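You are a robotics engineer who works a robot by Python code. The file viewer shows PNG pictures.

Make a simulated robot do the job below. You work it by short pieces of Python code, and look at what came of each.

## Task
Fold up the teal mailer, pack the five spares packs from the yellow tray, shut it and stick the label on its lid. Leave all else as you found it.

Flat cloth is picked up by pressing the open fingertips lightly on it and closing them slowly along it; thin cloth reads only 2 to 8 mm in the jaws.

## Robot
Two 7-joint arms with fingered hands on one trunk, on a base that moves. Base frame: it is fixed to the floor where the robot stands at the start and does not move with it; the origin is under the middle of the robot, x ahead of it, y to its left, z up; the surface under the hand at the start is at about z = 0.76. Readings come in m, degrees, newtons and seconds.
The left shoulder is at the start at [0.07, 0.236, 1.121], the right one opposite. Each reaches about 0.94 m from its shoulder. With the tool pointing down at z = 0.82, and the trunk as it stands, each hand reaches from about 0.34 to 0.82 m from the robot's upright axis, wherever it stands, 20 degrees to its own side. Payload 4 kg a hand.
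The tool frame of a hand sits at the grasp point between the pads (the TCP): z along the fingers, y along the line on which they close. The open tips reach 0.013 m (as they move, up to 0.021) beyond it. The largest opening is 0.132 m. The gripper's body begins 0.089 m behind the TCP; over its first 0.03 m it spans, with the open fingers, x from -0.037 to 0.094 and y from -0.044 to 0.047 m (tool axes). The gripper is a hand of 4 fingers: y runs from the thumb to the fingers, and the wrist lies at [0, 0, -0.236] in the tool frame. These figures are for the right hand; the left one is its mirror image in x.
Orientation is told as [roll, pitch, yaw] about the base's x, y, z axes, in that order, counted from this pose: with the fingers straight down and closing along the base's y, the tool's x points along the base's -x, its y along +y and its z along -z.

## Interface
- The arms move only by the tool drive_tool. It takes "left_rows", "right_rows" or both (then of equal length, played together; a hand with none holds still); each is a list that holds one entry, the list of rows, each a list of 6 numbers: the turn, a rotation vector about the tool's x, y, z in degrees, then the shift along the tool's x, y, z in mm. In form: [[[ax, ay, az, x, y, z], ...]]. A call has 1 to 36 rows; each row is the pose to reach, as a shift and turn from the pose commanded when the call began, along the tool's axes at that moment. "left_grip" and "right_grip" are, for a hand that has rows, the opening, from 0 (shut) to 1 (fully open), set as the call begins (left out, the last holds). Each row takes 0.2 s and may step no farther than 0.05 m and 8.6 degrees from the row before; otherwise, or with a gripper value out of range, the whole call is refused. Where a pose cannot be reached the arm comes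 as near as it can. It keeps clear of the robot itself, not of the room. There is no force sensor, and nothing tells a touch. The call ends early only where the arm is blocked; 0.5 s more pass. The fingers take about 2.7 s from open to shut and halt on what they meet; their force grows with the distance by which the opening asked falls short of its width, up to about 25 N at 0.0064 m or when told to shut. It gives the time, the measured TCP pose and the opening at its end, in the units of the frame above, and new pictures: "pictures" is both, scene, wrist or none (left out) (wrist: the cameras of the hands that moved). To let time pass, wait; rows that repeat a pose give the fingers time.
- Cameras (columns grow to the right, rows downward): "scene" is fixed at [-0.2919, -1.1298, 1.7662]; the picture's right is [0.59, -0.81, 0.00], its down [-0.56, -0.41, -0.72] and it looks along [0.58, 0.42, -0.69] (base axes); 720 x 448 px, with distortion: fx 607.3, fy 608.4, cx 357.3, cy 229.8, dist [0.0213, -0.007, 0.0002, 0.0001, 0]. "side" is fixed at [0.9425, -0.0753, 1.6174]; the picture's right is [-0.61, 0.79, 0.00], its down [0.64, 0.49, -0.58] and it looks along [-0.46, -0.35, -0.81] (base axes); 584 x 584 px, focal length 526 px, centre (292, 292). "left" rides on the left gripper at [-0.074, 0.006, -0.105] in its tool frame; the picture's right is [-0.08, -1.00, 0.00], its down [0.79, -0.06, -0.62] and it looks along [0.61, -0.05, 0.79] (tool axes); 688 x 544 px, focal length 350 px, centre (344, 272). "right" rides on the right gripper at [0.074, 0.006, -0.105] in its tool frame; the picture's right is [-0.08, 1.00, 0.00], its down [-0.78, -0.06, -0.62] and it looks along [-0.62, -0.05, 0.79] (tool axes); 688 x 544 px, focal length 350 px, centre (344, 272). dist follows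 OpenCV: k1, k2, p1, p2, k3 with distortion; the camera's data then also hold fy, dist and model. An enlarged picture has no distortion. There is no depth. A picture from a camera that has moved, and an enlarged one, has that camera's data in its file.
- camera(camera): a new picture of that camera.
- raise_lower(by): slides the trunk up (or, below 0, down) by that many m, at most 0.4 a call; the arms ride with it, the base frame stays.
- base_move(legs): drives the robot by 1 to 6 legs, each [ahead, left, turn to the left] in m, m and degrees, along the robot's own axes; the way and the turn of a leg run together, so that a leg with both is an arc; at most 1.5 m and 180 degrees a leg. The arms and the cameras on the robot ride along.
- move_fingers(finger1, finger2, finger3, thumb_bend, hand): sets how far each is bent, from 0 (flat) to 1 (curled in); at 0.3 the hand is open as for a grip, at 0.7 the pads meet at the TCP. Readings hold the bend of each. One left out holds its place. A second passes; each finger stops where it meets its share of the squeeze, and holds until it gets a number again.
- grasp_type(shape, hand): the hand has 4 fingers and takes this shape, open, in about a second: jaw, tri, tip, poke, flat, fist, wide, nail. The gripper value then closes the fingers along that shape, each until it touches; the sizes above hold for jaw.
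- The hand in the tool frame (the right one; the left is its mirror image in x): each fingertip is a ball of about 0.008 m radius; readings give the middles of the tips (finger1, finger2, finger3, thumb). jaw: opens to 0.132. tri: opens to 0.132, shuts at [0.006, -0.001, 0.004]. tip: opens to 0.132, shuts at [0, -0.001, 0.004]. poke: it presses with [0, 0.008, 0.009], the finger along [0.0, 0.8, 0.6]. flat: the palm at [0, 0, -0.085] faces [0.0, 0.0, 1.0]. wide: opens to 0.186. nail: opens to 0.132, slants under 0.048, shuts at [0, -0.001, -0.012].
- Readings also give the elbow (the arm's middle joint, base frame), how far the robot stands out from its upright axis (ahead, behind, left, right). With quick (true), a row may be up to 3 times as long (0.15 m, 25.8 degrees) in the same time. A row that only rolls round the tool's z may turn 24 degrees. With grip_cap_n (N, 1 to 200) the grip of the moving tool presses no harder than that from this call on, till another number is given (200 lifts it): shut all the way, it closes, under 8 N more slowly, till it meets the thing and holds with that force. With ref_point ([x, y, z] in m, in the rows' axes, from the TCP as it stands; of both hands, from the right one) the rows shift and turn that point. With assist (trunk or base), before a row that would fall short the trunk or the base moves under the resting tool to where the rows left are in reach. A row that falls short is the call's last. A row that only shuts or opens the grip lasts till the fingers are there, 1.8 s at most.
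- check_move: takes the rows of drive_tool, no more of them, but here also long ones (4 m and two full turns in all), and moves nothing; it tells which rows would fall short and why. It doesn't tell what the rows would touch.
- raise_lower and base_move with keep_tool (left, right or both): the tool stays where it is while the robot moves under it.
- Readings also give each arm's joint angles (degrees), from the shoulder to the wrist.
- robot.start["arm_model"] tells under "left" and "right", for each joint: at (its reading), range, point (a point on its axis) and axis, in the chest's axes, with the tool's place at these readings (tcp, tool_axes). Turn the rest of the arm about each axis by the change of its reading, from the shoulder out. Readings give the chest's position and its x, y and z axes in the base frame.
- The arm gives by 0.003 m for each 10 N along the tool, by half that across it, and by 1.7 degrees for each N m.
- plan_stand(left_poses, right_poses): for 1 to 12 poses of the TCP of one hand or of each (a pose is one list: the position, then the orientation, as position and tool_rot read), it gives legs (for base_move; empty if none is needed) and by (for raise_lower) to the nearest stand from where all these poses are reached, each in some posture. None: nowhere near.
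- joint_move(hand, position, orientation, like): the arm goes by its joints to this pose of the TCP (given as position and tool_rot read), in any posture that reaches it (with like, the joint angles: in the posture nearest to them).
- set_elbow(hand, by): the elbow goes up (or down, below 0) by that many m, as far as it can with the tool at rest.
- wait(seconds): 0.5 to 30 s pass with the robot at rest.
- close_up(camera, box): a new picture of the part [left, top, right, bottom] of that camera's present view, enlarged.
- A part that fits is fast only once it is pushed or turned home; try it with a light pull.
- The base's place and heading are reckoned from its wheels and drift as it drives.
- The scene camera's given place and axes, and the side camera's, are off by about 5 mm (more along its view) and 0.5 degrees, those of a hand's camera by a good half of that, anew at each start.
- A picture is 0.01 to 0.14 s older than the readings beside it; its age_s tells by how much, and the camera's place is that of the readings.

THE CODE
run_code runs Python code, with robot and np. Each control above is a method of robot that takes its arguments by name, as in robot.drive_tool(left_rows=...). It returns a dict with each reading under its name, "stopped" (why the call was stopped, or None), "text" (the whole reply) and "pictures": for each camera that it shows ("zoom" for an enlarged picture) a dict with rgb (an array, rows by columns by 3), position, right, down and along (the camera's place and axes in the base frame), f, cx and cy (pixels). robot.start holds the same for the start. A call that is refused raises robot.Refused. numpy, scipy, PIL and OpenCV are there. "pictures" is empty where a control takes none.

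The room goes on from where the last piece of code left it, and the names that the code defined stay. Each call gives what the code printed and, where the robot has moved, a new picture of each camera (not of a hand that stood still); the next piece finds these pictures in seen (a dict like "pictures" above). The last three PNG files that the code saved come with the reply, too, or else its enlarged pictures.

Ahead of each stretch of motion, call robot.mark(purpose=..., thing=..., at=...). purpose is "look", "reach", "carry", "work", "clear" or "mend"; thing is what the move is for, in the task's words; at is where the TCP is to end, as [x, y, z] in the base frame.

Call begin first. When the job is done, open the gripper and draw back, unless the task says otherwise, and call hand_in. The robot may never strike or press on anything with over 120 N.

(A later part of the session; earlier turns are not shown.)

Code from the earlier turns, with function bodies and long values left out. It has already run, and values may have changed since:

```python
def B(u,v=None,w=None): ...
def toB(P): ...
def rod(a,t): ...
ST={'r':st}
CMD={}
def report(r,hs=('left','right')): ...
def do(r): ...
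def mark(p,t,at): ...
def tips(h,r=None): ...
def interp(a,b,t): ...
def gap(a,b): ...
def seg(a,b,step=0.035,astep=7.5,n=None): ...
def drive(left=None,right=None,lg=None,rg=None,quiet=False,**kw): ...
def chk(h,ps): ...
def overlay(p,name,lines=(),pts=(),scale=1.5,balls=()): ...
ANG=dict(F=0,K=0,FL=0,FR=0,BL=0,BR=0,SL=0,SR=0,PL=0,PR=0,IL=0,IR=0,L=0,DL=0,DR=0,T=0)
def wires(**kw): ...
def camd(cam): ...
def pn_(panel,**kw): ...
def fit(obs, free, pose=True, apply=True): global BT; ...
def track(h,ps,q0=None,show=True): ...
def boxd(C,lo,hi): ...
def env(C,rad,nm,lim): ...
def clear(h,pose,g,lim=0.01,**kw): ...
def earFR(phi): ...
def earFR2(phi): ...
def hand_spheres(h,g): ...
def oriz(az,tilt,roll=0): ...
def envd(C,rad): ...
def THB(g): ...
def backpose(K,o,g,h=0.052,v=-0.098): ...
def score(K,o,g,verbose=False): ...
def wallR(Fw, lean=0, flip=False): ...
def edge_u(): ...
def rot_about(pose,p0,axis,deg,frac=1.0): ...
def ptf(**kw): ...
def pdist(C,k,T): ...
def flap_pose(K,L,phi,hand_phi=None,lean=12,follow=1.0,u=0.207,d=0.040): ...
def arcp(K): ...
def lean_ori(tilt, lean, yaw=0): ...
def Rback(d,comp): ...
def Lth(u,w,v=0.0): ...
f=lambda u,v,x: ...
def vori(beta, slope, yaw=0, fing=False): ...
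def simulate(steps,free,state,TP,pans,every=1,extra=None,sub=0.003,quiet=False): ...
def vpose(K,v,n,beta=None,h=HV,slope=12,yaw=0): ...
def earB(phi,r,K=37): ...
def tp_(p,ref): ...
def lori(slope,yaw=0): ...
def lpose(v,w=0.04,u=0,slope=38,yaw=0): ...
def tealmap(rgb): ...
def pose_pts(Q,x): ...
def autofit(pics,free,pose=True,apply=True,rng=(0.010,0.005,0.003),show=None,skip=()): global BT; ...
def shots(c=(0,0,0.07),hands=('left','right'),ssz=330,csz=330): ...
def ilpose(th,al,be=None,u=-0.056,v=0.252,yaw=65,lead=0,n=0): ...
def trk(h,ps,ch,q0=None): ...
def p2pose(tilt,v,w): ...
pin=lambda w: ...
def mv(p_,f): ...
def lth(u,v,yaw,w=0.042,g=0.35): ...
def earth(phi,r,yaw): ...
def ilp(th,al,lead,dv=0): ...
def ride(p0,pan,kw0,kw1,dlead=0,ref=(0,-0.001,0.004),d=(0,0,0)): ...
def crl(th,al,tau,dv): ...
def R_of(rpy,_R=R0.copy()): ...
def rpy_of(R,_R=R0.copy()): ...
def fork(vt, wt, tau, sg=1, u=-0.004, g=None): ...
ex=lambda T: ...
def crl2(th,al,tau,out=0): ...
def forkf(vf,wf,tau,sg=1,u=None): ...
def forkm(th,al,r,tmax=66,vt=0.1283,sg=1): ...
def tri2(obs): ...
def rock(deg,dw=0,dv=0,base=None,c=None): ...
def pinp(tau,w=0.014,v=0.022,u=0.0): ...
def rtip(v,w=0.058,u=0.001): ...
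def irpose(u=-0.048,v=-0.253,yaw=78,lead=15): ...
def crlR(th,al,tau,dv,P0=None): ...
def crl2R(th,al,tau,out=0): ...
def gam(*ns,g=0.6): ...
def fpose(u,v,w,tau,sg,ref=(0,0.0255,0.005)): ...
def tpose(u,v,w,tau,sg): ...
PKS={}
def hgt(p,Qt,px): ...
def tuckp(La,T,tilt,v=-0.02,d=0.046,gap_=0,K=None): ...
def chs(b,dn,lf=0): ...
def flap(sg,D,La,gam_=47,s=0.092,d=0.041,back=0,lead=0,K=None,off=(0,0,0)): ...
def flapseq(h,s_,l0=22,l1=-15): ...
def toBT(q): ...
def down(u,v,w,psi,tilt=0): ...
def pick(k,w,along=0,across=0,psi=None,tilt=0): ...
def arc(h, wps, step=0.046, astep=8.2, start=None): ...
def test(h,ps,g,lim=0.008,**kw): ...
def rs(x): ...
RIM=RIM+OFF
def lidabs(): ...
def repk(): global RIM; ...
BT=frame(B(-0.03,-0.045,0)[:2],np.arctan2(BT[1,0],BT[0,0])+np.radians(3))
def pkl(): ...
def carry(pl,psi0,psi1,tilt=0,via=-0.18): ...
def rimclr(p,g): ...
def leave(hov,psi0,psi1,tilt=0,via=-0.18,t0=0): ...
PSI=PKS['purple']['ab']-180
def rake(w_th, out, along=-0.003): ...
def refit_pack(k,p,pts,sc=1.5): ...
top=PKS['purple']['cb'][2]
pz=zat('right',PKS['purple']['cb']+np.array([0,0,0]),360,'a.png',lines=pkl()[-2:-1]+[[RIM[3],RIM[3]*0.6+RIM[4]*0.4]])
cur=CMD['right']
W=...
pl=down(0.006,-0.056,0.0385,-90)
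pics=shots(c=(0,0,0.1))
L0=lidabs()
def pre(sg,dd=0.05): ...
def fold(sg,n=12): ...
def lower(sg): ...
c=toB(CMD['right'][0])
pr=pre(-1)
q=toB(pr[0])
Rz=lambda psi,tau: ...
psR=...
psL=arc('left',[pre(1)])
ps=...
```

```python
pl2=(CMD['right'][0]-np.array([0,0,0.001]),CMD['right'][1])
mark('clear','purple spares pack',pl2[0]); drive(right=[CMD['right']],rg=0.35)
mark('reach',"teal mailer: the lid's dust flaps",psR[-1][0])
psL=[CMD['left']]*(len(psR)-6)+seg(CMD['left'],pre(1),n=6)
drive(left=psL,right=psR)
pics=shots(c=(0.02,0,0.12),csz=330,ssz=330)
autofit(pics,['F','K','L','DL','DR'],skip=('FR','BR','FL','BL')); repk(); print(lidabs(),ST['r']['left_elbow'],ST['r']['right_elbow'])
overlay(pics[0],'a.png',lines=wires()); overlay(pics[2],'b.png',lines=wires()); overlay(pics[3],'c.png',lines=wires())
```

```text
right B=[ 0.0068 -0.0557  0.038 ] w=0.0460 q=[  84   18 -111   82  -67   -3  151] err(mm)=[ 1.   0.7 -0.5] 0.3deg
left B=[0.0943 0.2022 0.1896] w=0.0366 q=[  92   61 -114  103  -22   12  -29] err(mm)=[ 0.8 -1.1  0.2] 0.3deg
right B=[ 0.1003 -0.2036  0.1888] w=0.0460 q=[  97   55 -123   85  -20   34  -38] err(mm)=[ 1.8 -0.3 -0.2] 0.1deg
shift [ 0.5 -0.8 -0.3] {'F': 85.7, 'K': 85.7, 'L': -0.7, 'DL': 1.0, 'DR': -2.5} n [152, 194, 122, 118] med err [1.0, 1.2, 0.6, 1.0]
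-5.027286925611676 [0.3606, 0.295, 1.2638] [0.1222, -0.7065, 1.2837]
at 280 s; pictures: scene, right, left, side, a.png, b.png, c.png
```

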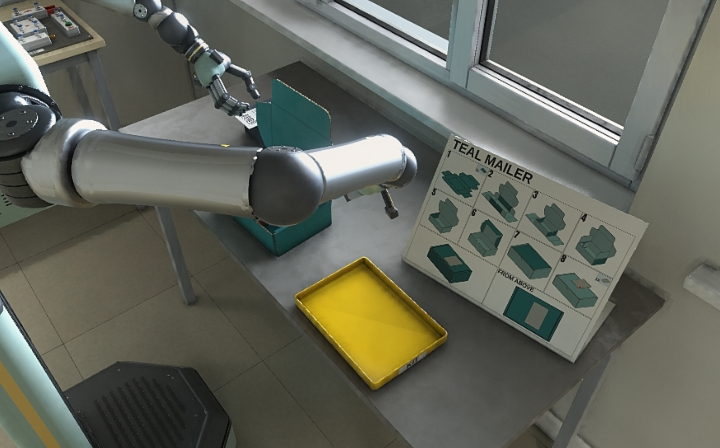

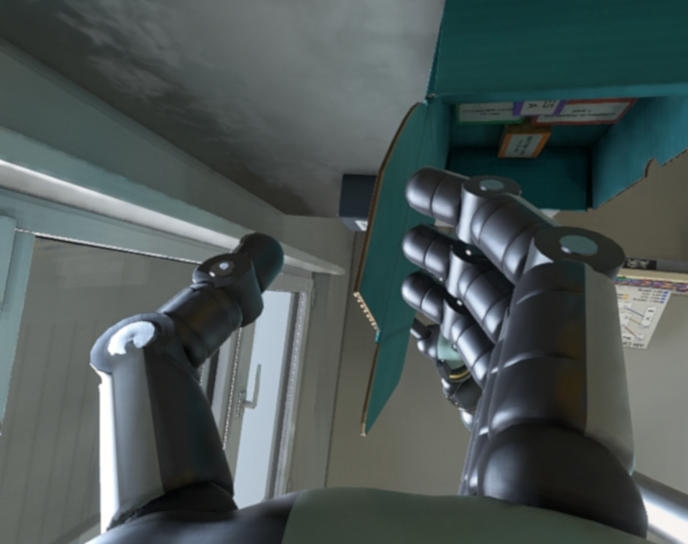

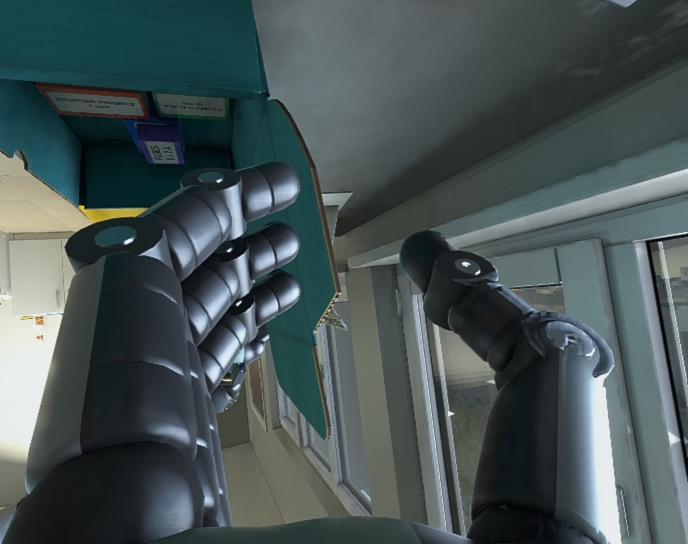

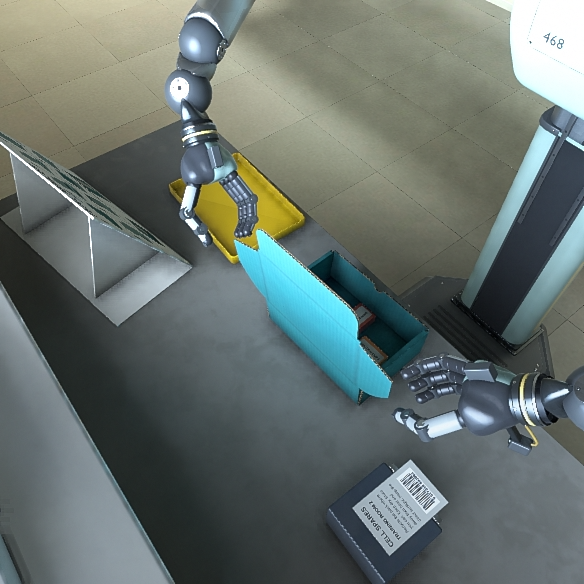

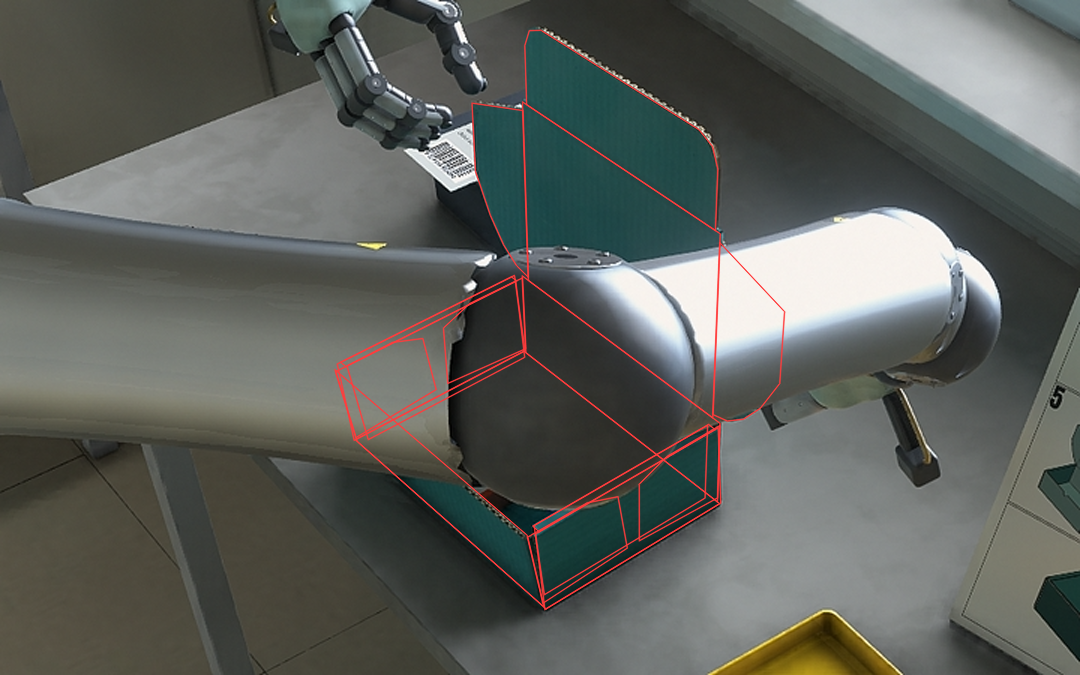

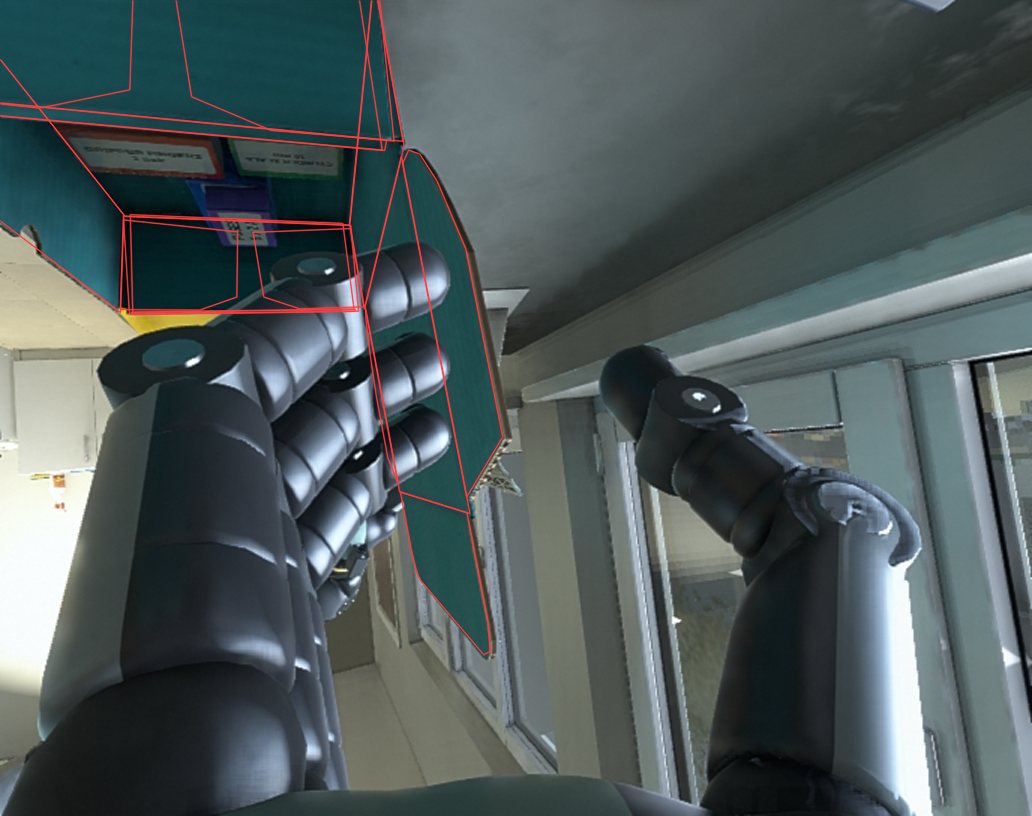

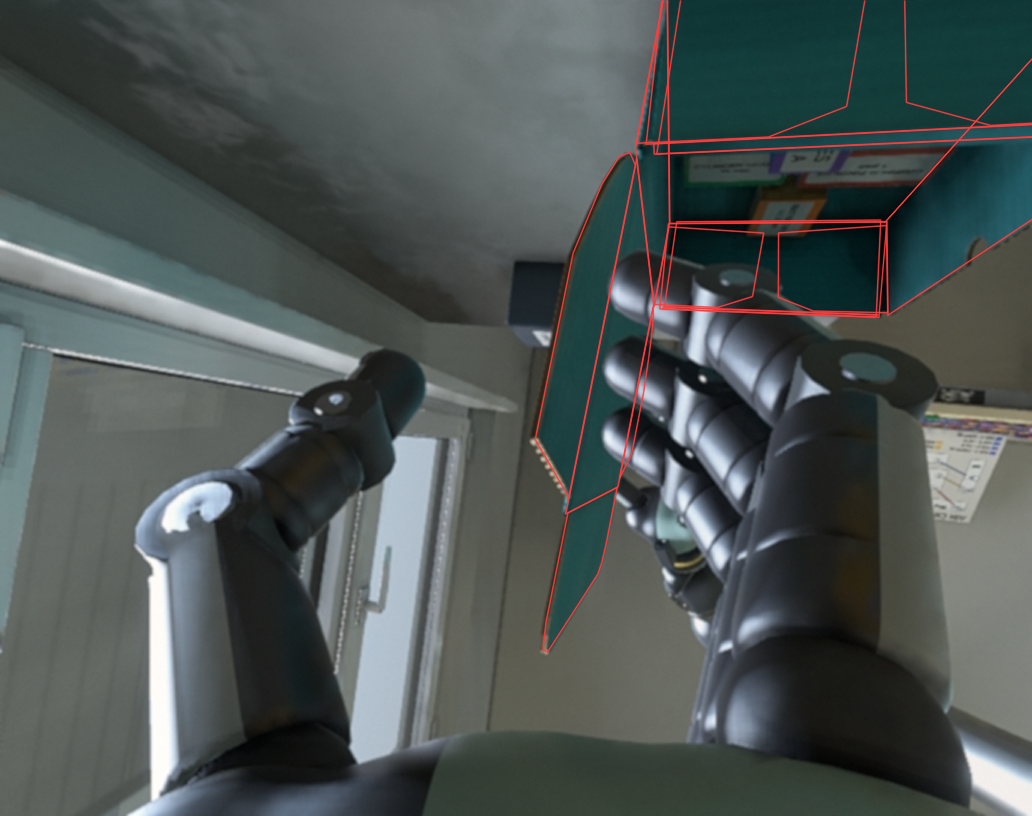

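```python
L0=lidabs()
gL=flap(1,ANG['DL'],L0,lead=22); gR=flap(-1,ANG['DR'],L0,lead=22)
mark('reach',"teal mailer: the lid's dust flaps",gR[0])
r=do(robot.set_elbow(hand='right',by=-0.2)); report(r)
r=do(robot.set_elbow(hand='left',by=-0.2)); report(r); print(toB(r['left_elbow']),toB(r['right_elbow']),r['chest position'])
test('left',seg(CMD['left'],gL,n=3),0.28,0.008); test('right',seg(CMD['right'],gR,n=3),0.28,0.008)
drive(left=seg(CMD['left'],gL,n=3),right=seg(CMD['right'],gR,n=3),lg=0.24,rg=0.24)
print(tips('left').round(4),tips('right').round(4),toB(ST['r']['left_elbow']),toB(ST['r']['right_elbow']))
overlay(camd('left'),'a.png',lines=wires()); overlay(camd('right'),'b.png',lines=wires())
```

```text
left B=[0.0927 0.2036 0.1891] w=0.0366 q=[  92   60 -114  103  -22   12  -29] err(mm)=[ 1.  -1.  -0.3] 0.2deg
right B=[ 0.1001 -0.2023  0.1893] w=0.0460 q=[ 46  42 -26  72 -82   2 -75] err(mm)=[ 0.9 -0.3  0.3] 0.1deg
left B=[0.0913 0.2048 0.1901] w=0.0366 q=[ 33  43 -21  97 -72  -8 -54] err(mm)=[-0.5  0.1  0.7] 0.3deg
right B=[ 0.1005 -0.2023  0.1893] w=0.0460 q=[ 46  42 -26  72 -82   3 -75] err(mm)=[ 1.3 -0.4  0.3] 0.1deg
[-0.2652  0.5133  0.3086] [-0.2724 -0.4061  0.3475] [-0.0242, -0.146, 1.2714]
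3 rows, max step [0.018 0.087]
left max err 0.0 min margin 16 end q [ 38.  43. -35.  98. -62. -10. -50.] elbow [-0.25  0.51  0.32]
3 rows, max step [0.017 0.088]
right max err 0.0 min margin 8 end q [ 48.  46. -42.  81. -68.   8. -66.] elbow [-0.28 -0.42  0.36]
left B=[0.0904 0.1524 0.1716] w=0.0314 q=[ 33  38 -25  97 -69 -14 -53] err(mm)=[ 0.6 -0.9 -0.6] 0.1deg
right B=[ 0.0928 -0.1535  0.1736] w=0.0317 q=[ 45  44 -36  81 -71   5 -67] err(mm)=[ 0.4 -0.1  1.6] 0.3deg
[[0.0678 0.1577 0.1475]
 [0.0696 0.1407 0.1633]
 [0.0718 0.126  0.18  ]
 [0.1158 0.1578 0.1734]] [[ 0.0705 -0.1606  0.1494]
 [ 0.0718 -0.1441  0.1666]
 [ 0.0735 -0.1292  0.1832]
 [ 0.1168 -0.1575  0.1755]] [-0.2529  0.4904  0.293 ] [-0.2764 -0.4166  0.3485]
at 287 s; pictures: scene, right, left, side, a.png, b.png
```

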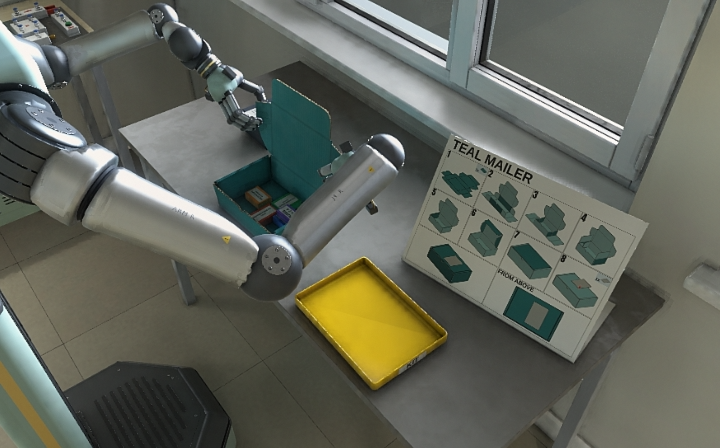

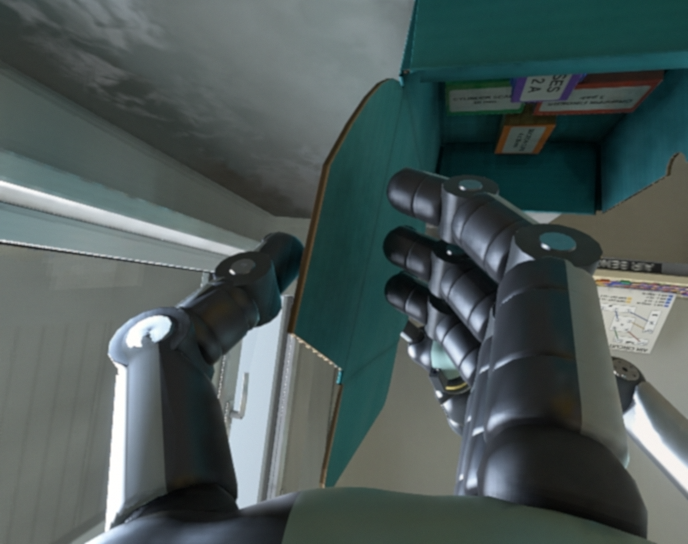

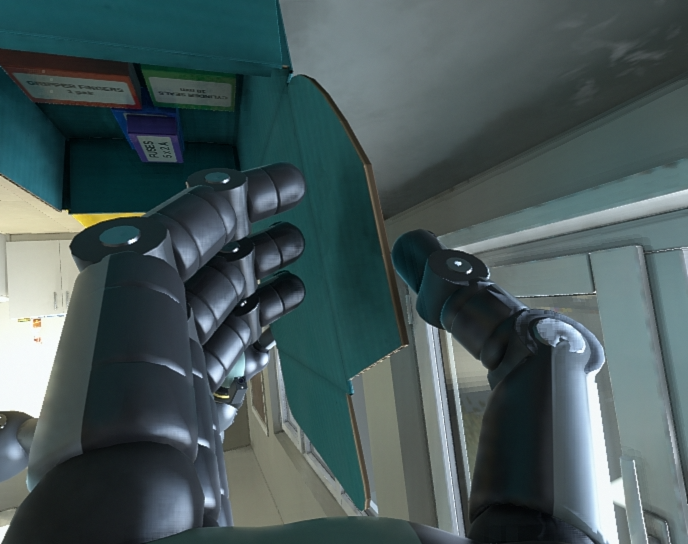

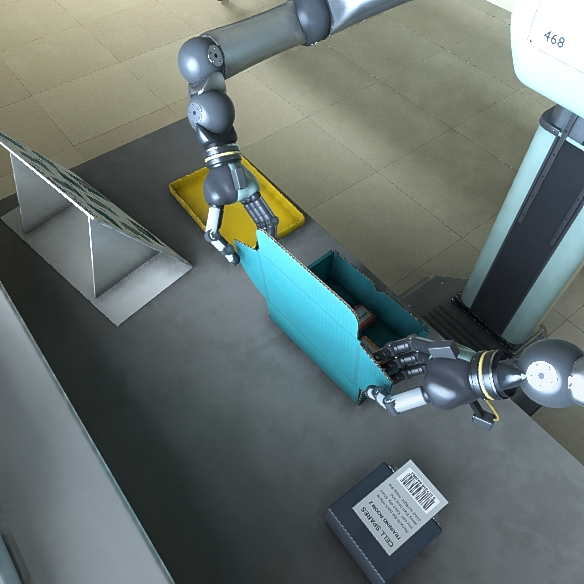

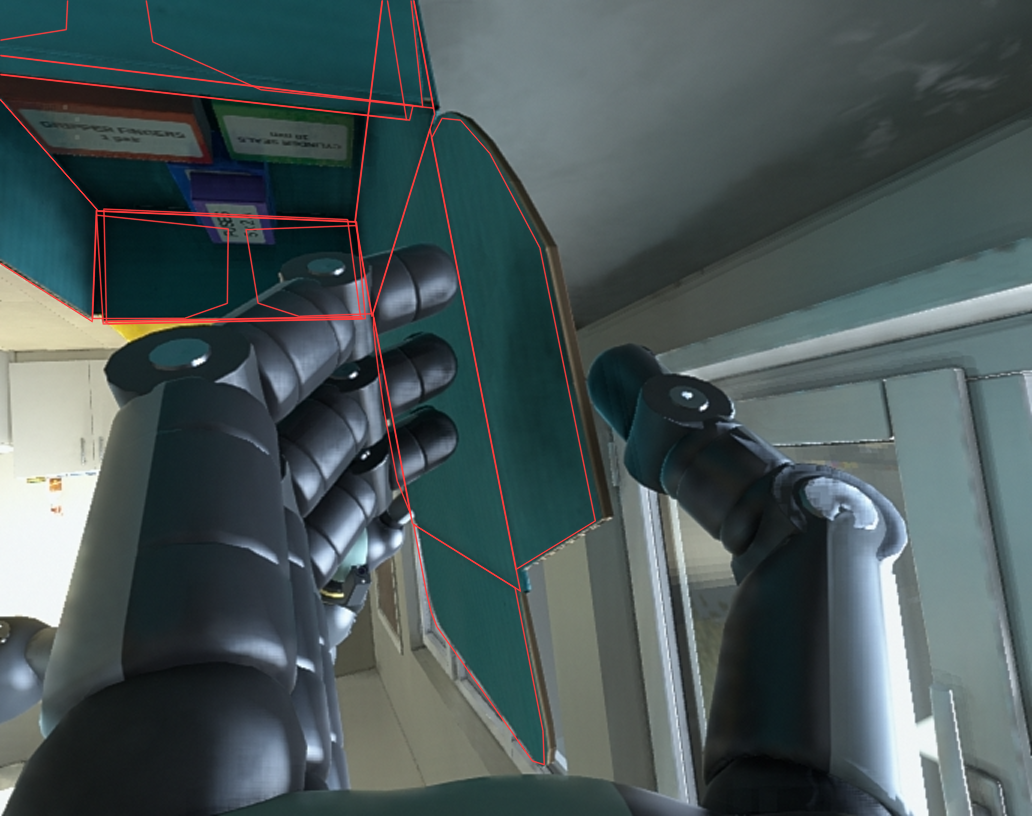

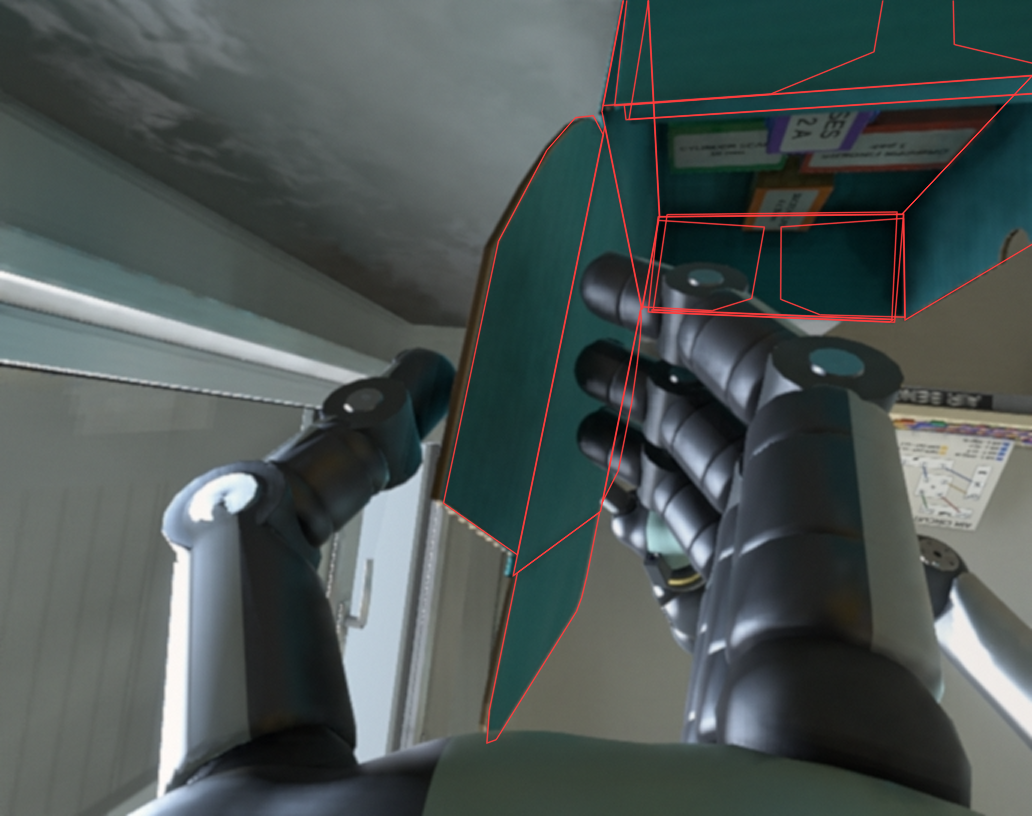

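```python
mark('work','teal mailer: fold the dust flaps in',fold(-1)[-1][0])
drive(left=[CMD['left']],right=[CMD['right']],lg=0,rg=0,grip_cap_n=200)
print(tips('left').round(4),tips('right').round(4))
FLp,FRp=fold(1),fold(-1)
chk('left',FLp+lower(1)); chk('right',FRp+lower(-1))
drive(left=FLp[:6],right=FRp[:6])
print(tips('left').round(4),tips('right').round(4))
ANG.update(DL=48,DR=47,L=-2+90-ANG['K'])
pics=shots(c=(0.02,0,0.12),csz=330,ssz=330)
overlay(pics[1],'a.png',lines=wires()); overlay(pics[2],'b.png',lines=wires()); overlay(pics[3],'c.png',lines=wires())
```

```text
left B=[0.089  0.1526 0.1707] w=0.0021 q=[ 33  38 -25  97 -69 -14 -53] err(mm)=[-0.8 -0.7 -1.5] 0.3deg
right B=[ 0.0925 -0.1531  0.1732] w=0.0014 q=[ 45  44 -36  81 -71   5 -67] err(mm)=[0.1 0.3 1.2] 0.0deg
[[0.0819 0.1624 0.1492]
 [0.0843 0.1474 0.1662]
 [0.086  0.1315 0.1835]
 [0.0992 0.1542 0.1707]] [[ 0.0871 -0.1639  0.1526]
 [ 0.0886 -0.1489  0.1681]
 [ 0.0886 -0.1334  0.1863]
 [ 0.1026 -0.1535  0.1729]]
every row is in reach
left fingertips at the last pose, as now bent (base frame): [[0.486, -0.217, 0.855], [0.487, -0.215, 0.878], [0.488, -0.213, 0.901], [0.49, -0.199, 0.877]]
every row is in reach
right fingertips at the last pose, as now bent (base frame): [[0.448, -0.406, 0.855], [0.449, -0.408, 0.878], [0.449, -0.409, 0.901], [0.447, -0.424, 0.877]]
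left B=[0.054  0.1378 0.1714] w=0.0026 q=[ 21  32 -26 119 -61 -54 -17] err(mm)=[-0.2  0.1 -0.4] 0.1deg
right B=[ 0.0568 -0.1406  0.1728] w=0.0006 q=[ 25  48 -28 115 -56 -32 -22] err(mm)=[ 1.8 -1.9  1.1] 0.2deg
[[0.041  0.1422 0.1515]
 [0.0532 0.1306 0.1673]
 [0.0646 0.1197 0.1838]
 [0.0609 0.1454 0.1706]] [[ 0.0454 -0.1451  0.1518]
 [ 0.0568 -0.1344  0.1694]
 [ 0.0676 -0.1236  0.1859]
 [ 0.0642 -0.1474  0.1716]]
at 291 s; pictures: scene, right, left, side, a.png, b.png, c.png
```

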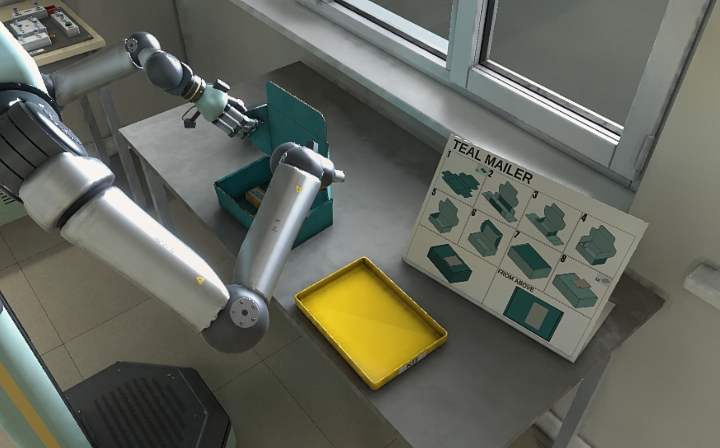

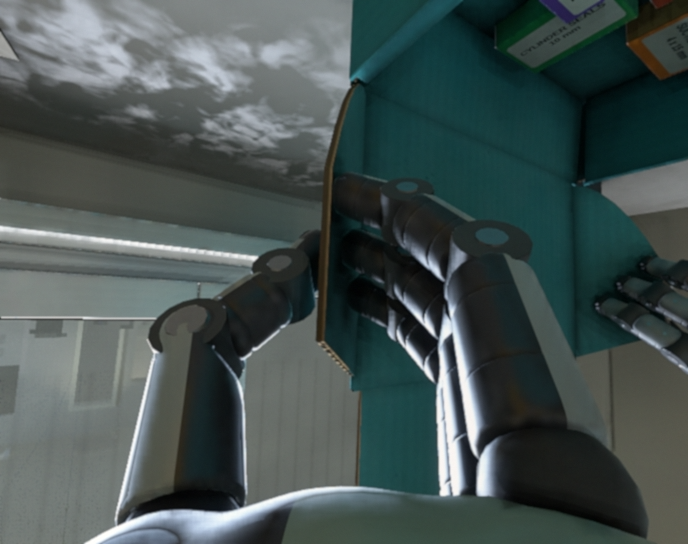

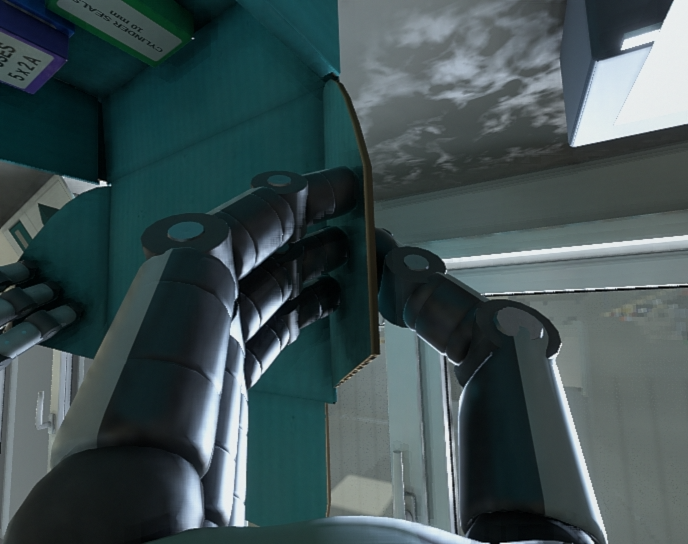

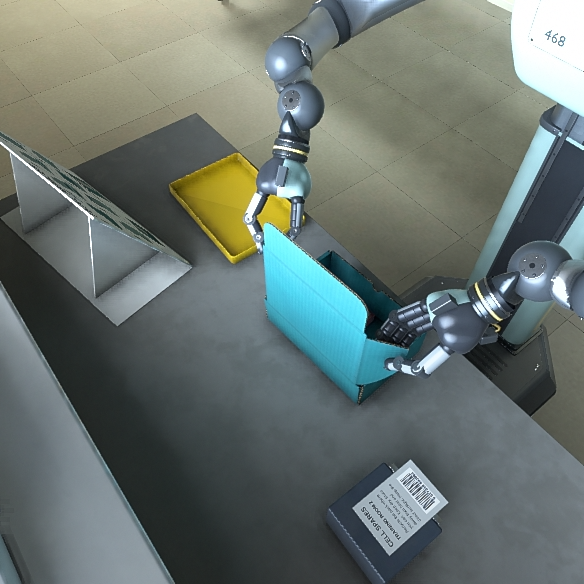

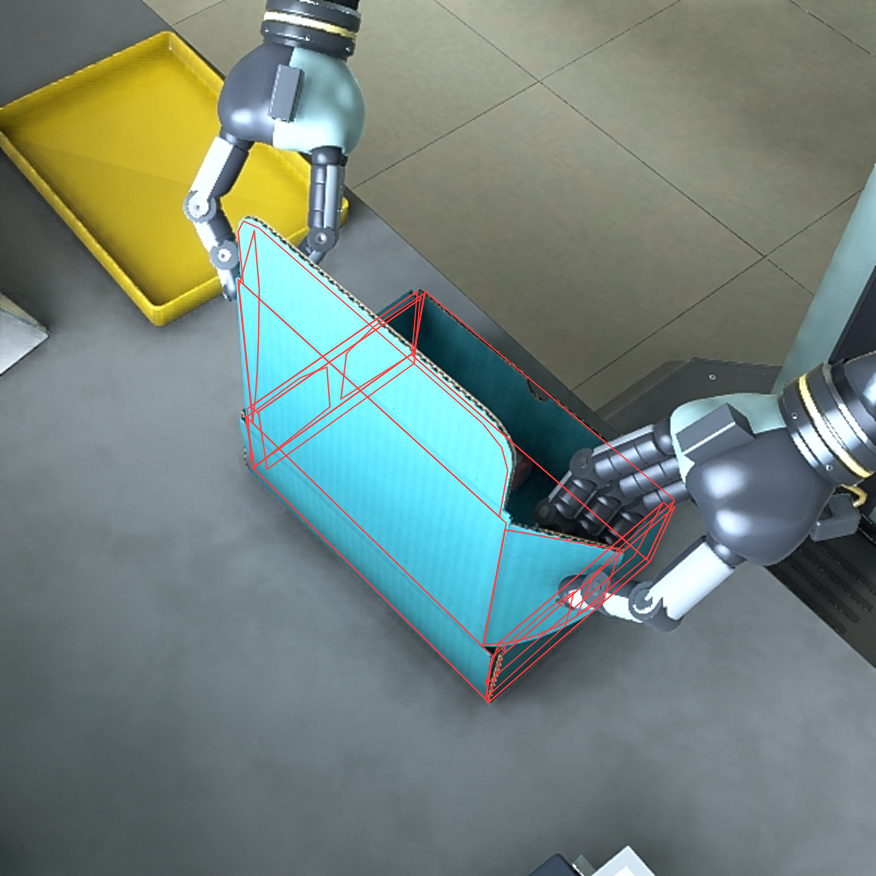

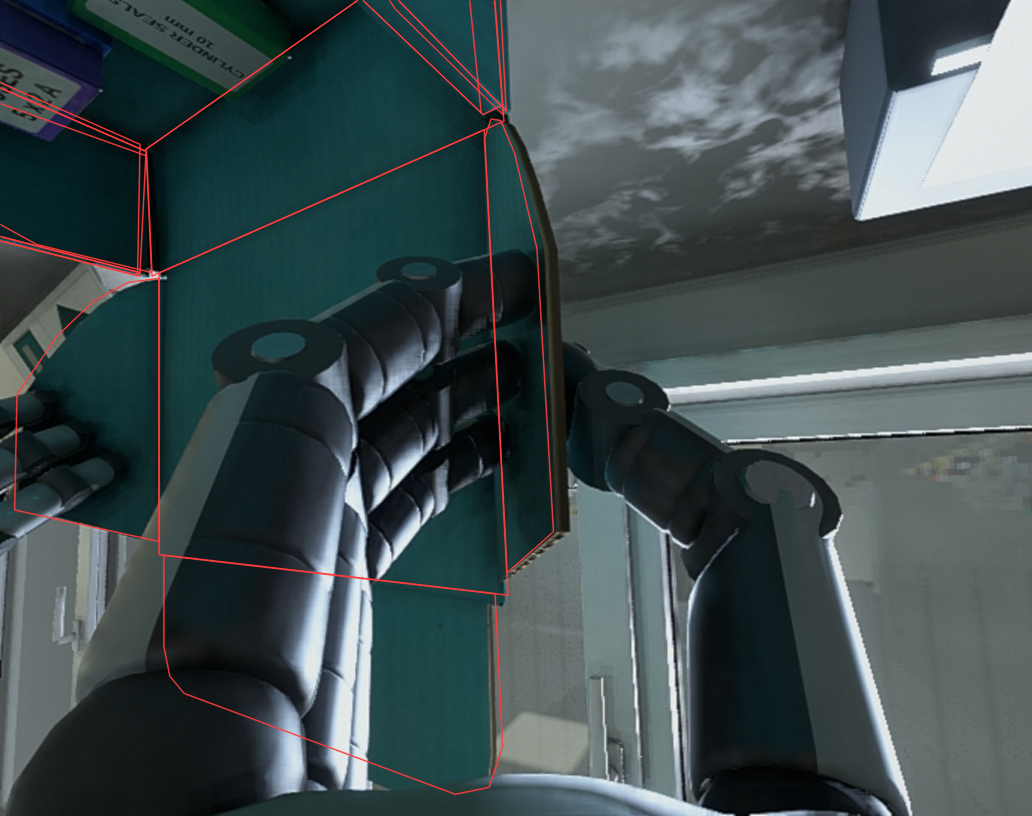

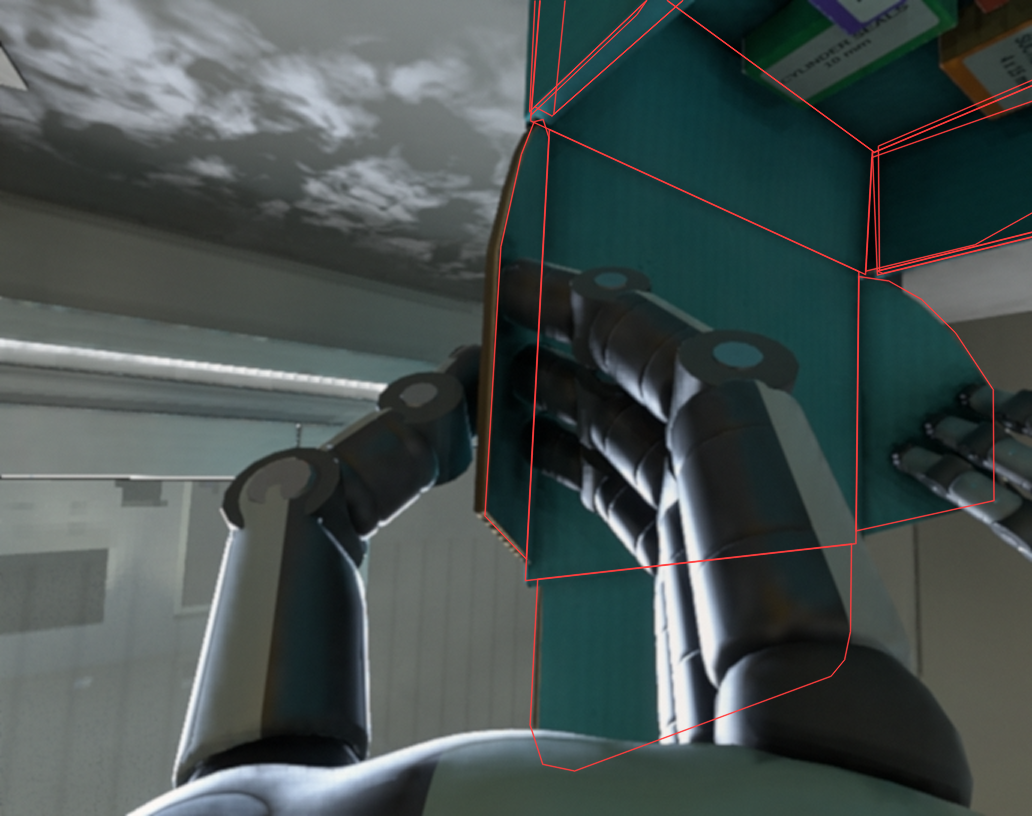

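```python
drive(left=FLp[6:],right=FRp[6:])
print(tips('left').round(4),tips('right').round(4),toB(ST['r']['left_elbow']),toB(ST['r']['right_elbow']))
ANG.update(DL=92,DR=92,L=1+90-ANG['K'])
pics=shots(c=(0.02,0,0.12),csz=330,ssz=330)
autofit(pics,['K','L','DL','DR'],skip=('FR','BR','FL','BL'),apply=False)
overlay(pics[1],'a.png',lines=wires()); overlay(pics[2],'b.png',lines=wires()); overlay(pics[3],'c.png',lines=wires())
```

```text
left B=[0.0371 0.1045 0.1697] w=0.0010 q=[ 26  35 -51 124 -20 -75  -4] err(mm)=[-2.2 -0.9 -0.4] 0.3deg
right B=[ 0.0386 -0.1072  0.1718] w=0.0013 q=[ 17  40 -30 124 -42 -58   0] err(mm)=[-0.7 -1.9  1.7] 0.3deg
[[0.0247 0.0959 0.1498]
 [0.0398 0.0982 0.1674]
 [0.055  0.0983 0.1843]
 [0.0389 0.1119 0.1673]] [[ 0.0271 -0.0995  0.1518]
 [ 0.0418 -0.1012  0.1701]
 [ 0.0556 -0.1011  0.187 ]
 [ 0.0415 -0.1151  0.1689]] [-0.2824  0.4704  0.2579] [-0.375  -0.3902  0.2586]
shift [-0.2 -0.5  0.7] {'K': 83.0, 'L': 10.0, 'DL': 97.2, 'DR': 92.0} n [177, 175, 38, 39] med err [1.2, 0.7, 0.8, 0.3]
at 293 s; pictures: scene, right, left, side, a.png, b.png, c.png
```

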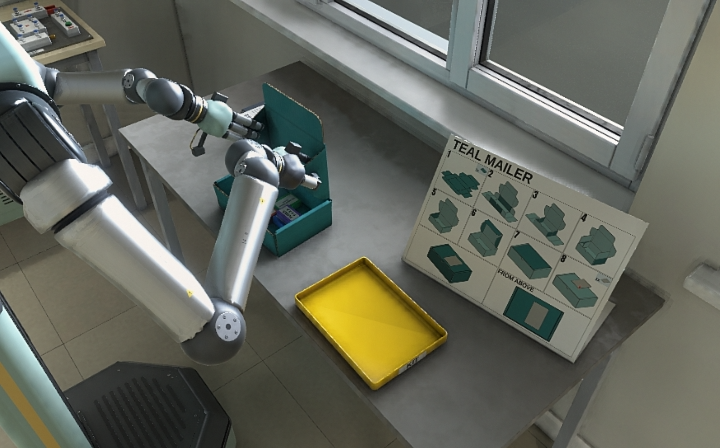

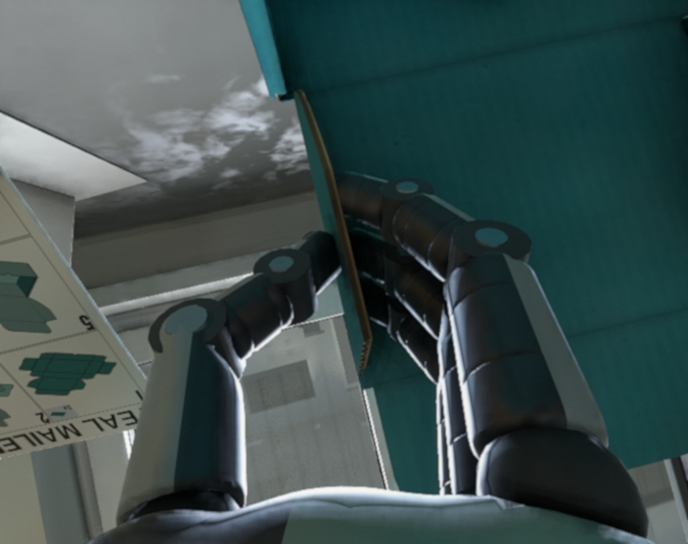

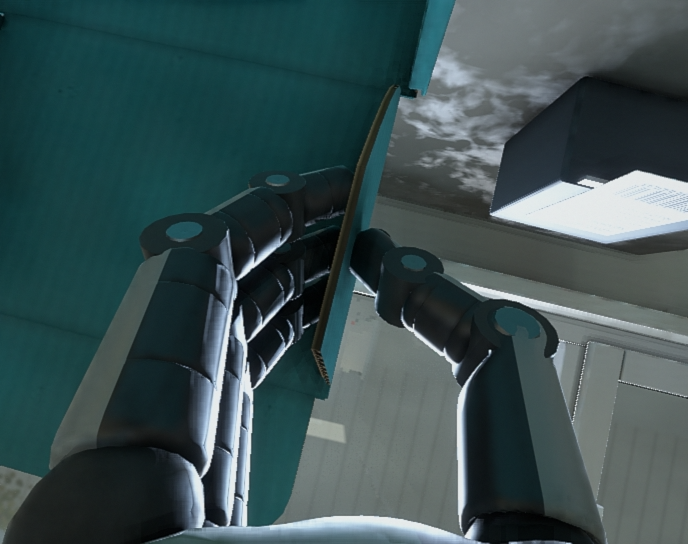

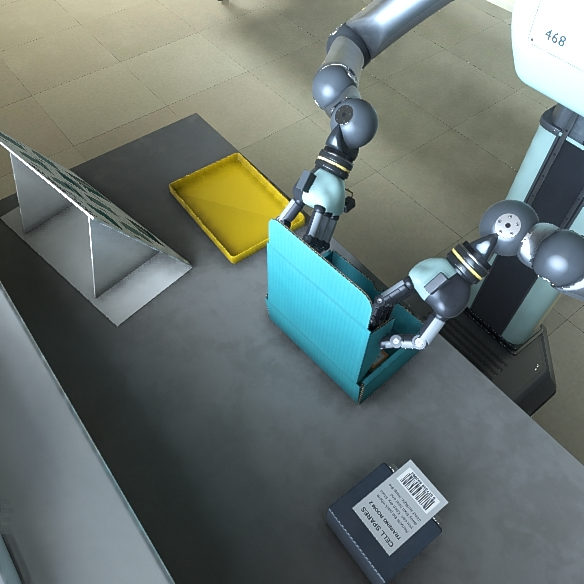

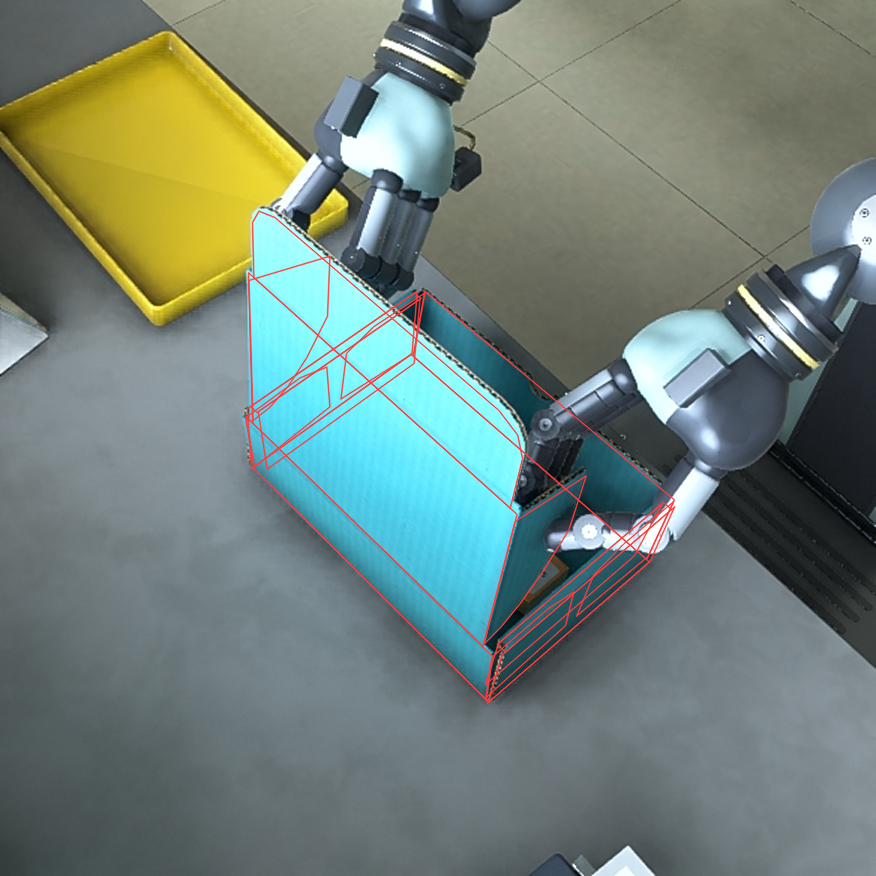

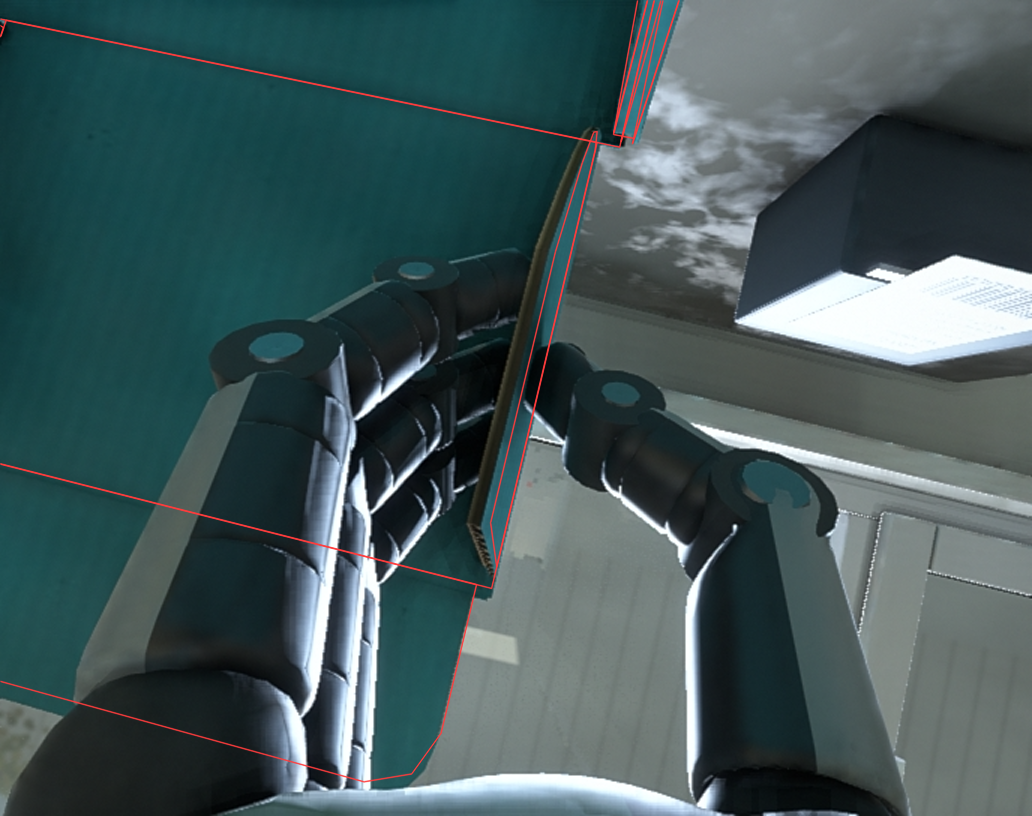

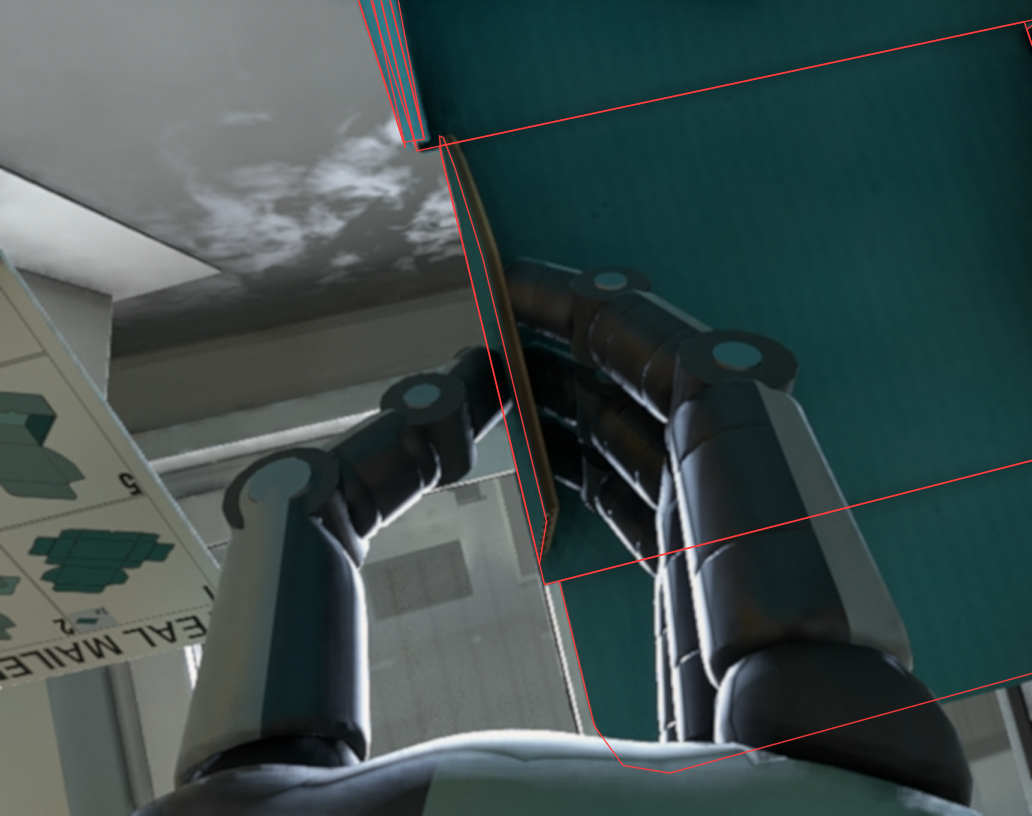

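```python
LL,LR=lower(1),lower(-1)
for h,ps in (('left',LL),('right',LR)):
    print(h,clear(h,ps[-1],0.03,0.02,L=40+90-ANG['K'],DL=96,DR=96)); chk(h,ps)
mark('work','teal mailer: lower the lid, dust flaps inside the side walls',LR[-1][0])
drive(left=LL,right=LR)
print(tips('left').round(4),tips('right').round(4),toB(ST['r']['left_elbow']),toB(ST['r']['right_elbow']))
ANG.update(DL=96,DR=96,L=40+90-ANG['K'])
pics=shots(c=(0.0,0,0.1),csz=300,ssz=300)
autofit(pics,['K','L','T','DL','DR'],skip=('FR','BR','FL','BL'),apply=False)
overlay(pics[0],'a.png',lines=wires()); overlay(pics[2],'b.png',lines=wires()); overlay(pics[3],'c.png',lines=wires())
```

```text
left F:f1.0.50 12, L:f3.3.00 17, PL:f1.3.00 20, IL:f1.3.00 20, DL:f3.3.00 1, table:cam 18
every row is in reach
left fingertips at the last pose, as now bent (base frame): [[0.486, -0.216, 0.855], [0.487, -0.214, 0.878], [0.488, -0.214, 0.901], [0.49, -0.2, 0.877]]
right F:f1.0.50 12, L:f3.3.00 17, PR:f1.3.00 19, IR:f1.3.00 19, DR:f2.3.00 1, table:cam 18
every row is in reach
right fingertips at the last pose, as now bent (base frame): [[0.448, -0.407, 0.855], [0.449, -0.409, 0.878], [0.449, -0.408, 0.901], [0.446, -0.422, 0.877]]
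left B=[-0.0092  0.1067  0.1197] w=0.0016 q=[  2  26 -68 105  61  -8 -72] err(mm)=[ 0.5  1.3 -0.8] 0.2deg
right B=[-0.0093 -0.1056  0.1201] w=0.0007 q=[ -8  36 -48 110  39  -2 -64] err(mm)=[ 0.5 -0.3 -0.4] 0.4deg
[[-0.0065  0.0981  0.0964]
 [-0.0057  0.1004  0.1196]
 [-0.0041  0.1018  0.1436]
 [-0.0063  0.1141  0.1189]] [[-0.0061 -0.0993  0.0974]
 [-0.0057 -0.0996  0.1208]
 [-0.005  -0.0998  0.1427]
 [-0.0052 -0.1135  0.1197]] [-0.4106  0.4222  0.1916] [-0.5035 -0.3546  0.2205]
shift [ 0.2 -0.2  1.2] {'K': 84.8, 'L': 45.3, 'T': 5.4, 'DL': 96.5, 'DR': 130.2} n [206, 187, 21, 21] med err [0.9, 0.9, 1.2, 0.7]
at 295 s; pictures: scene, right, left, side, a.png, b.png, c.png
```

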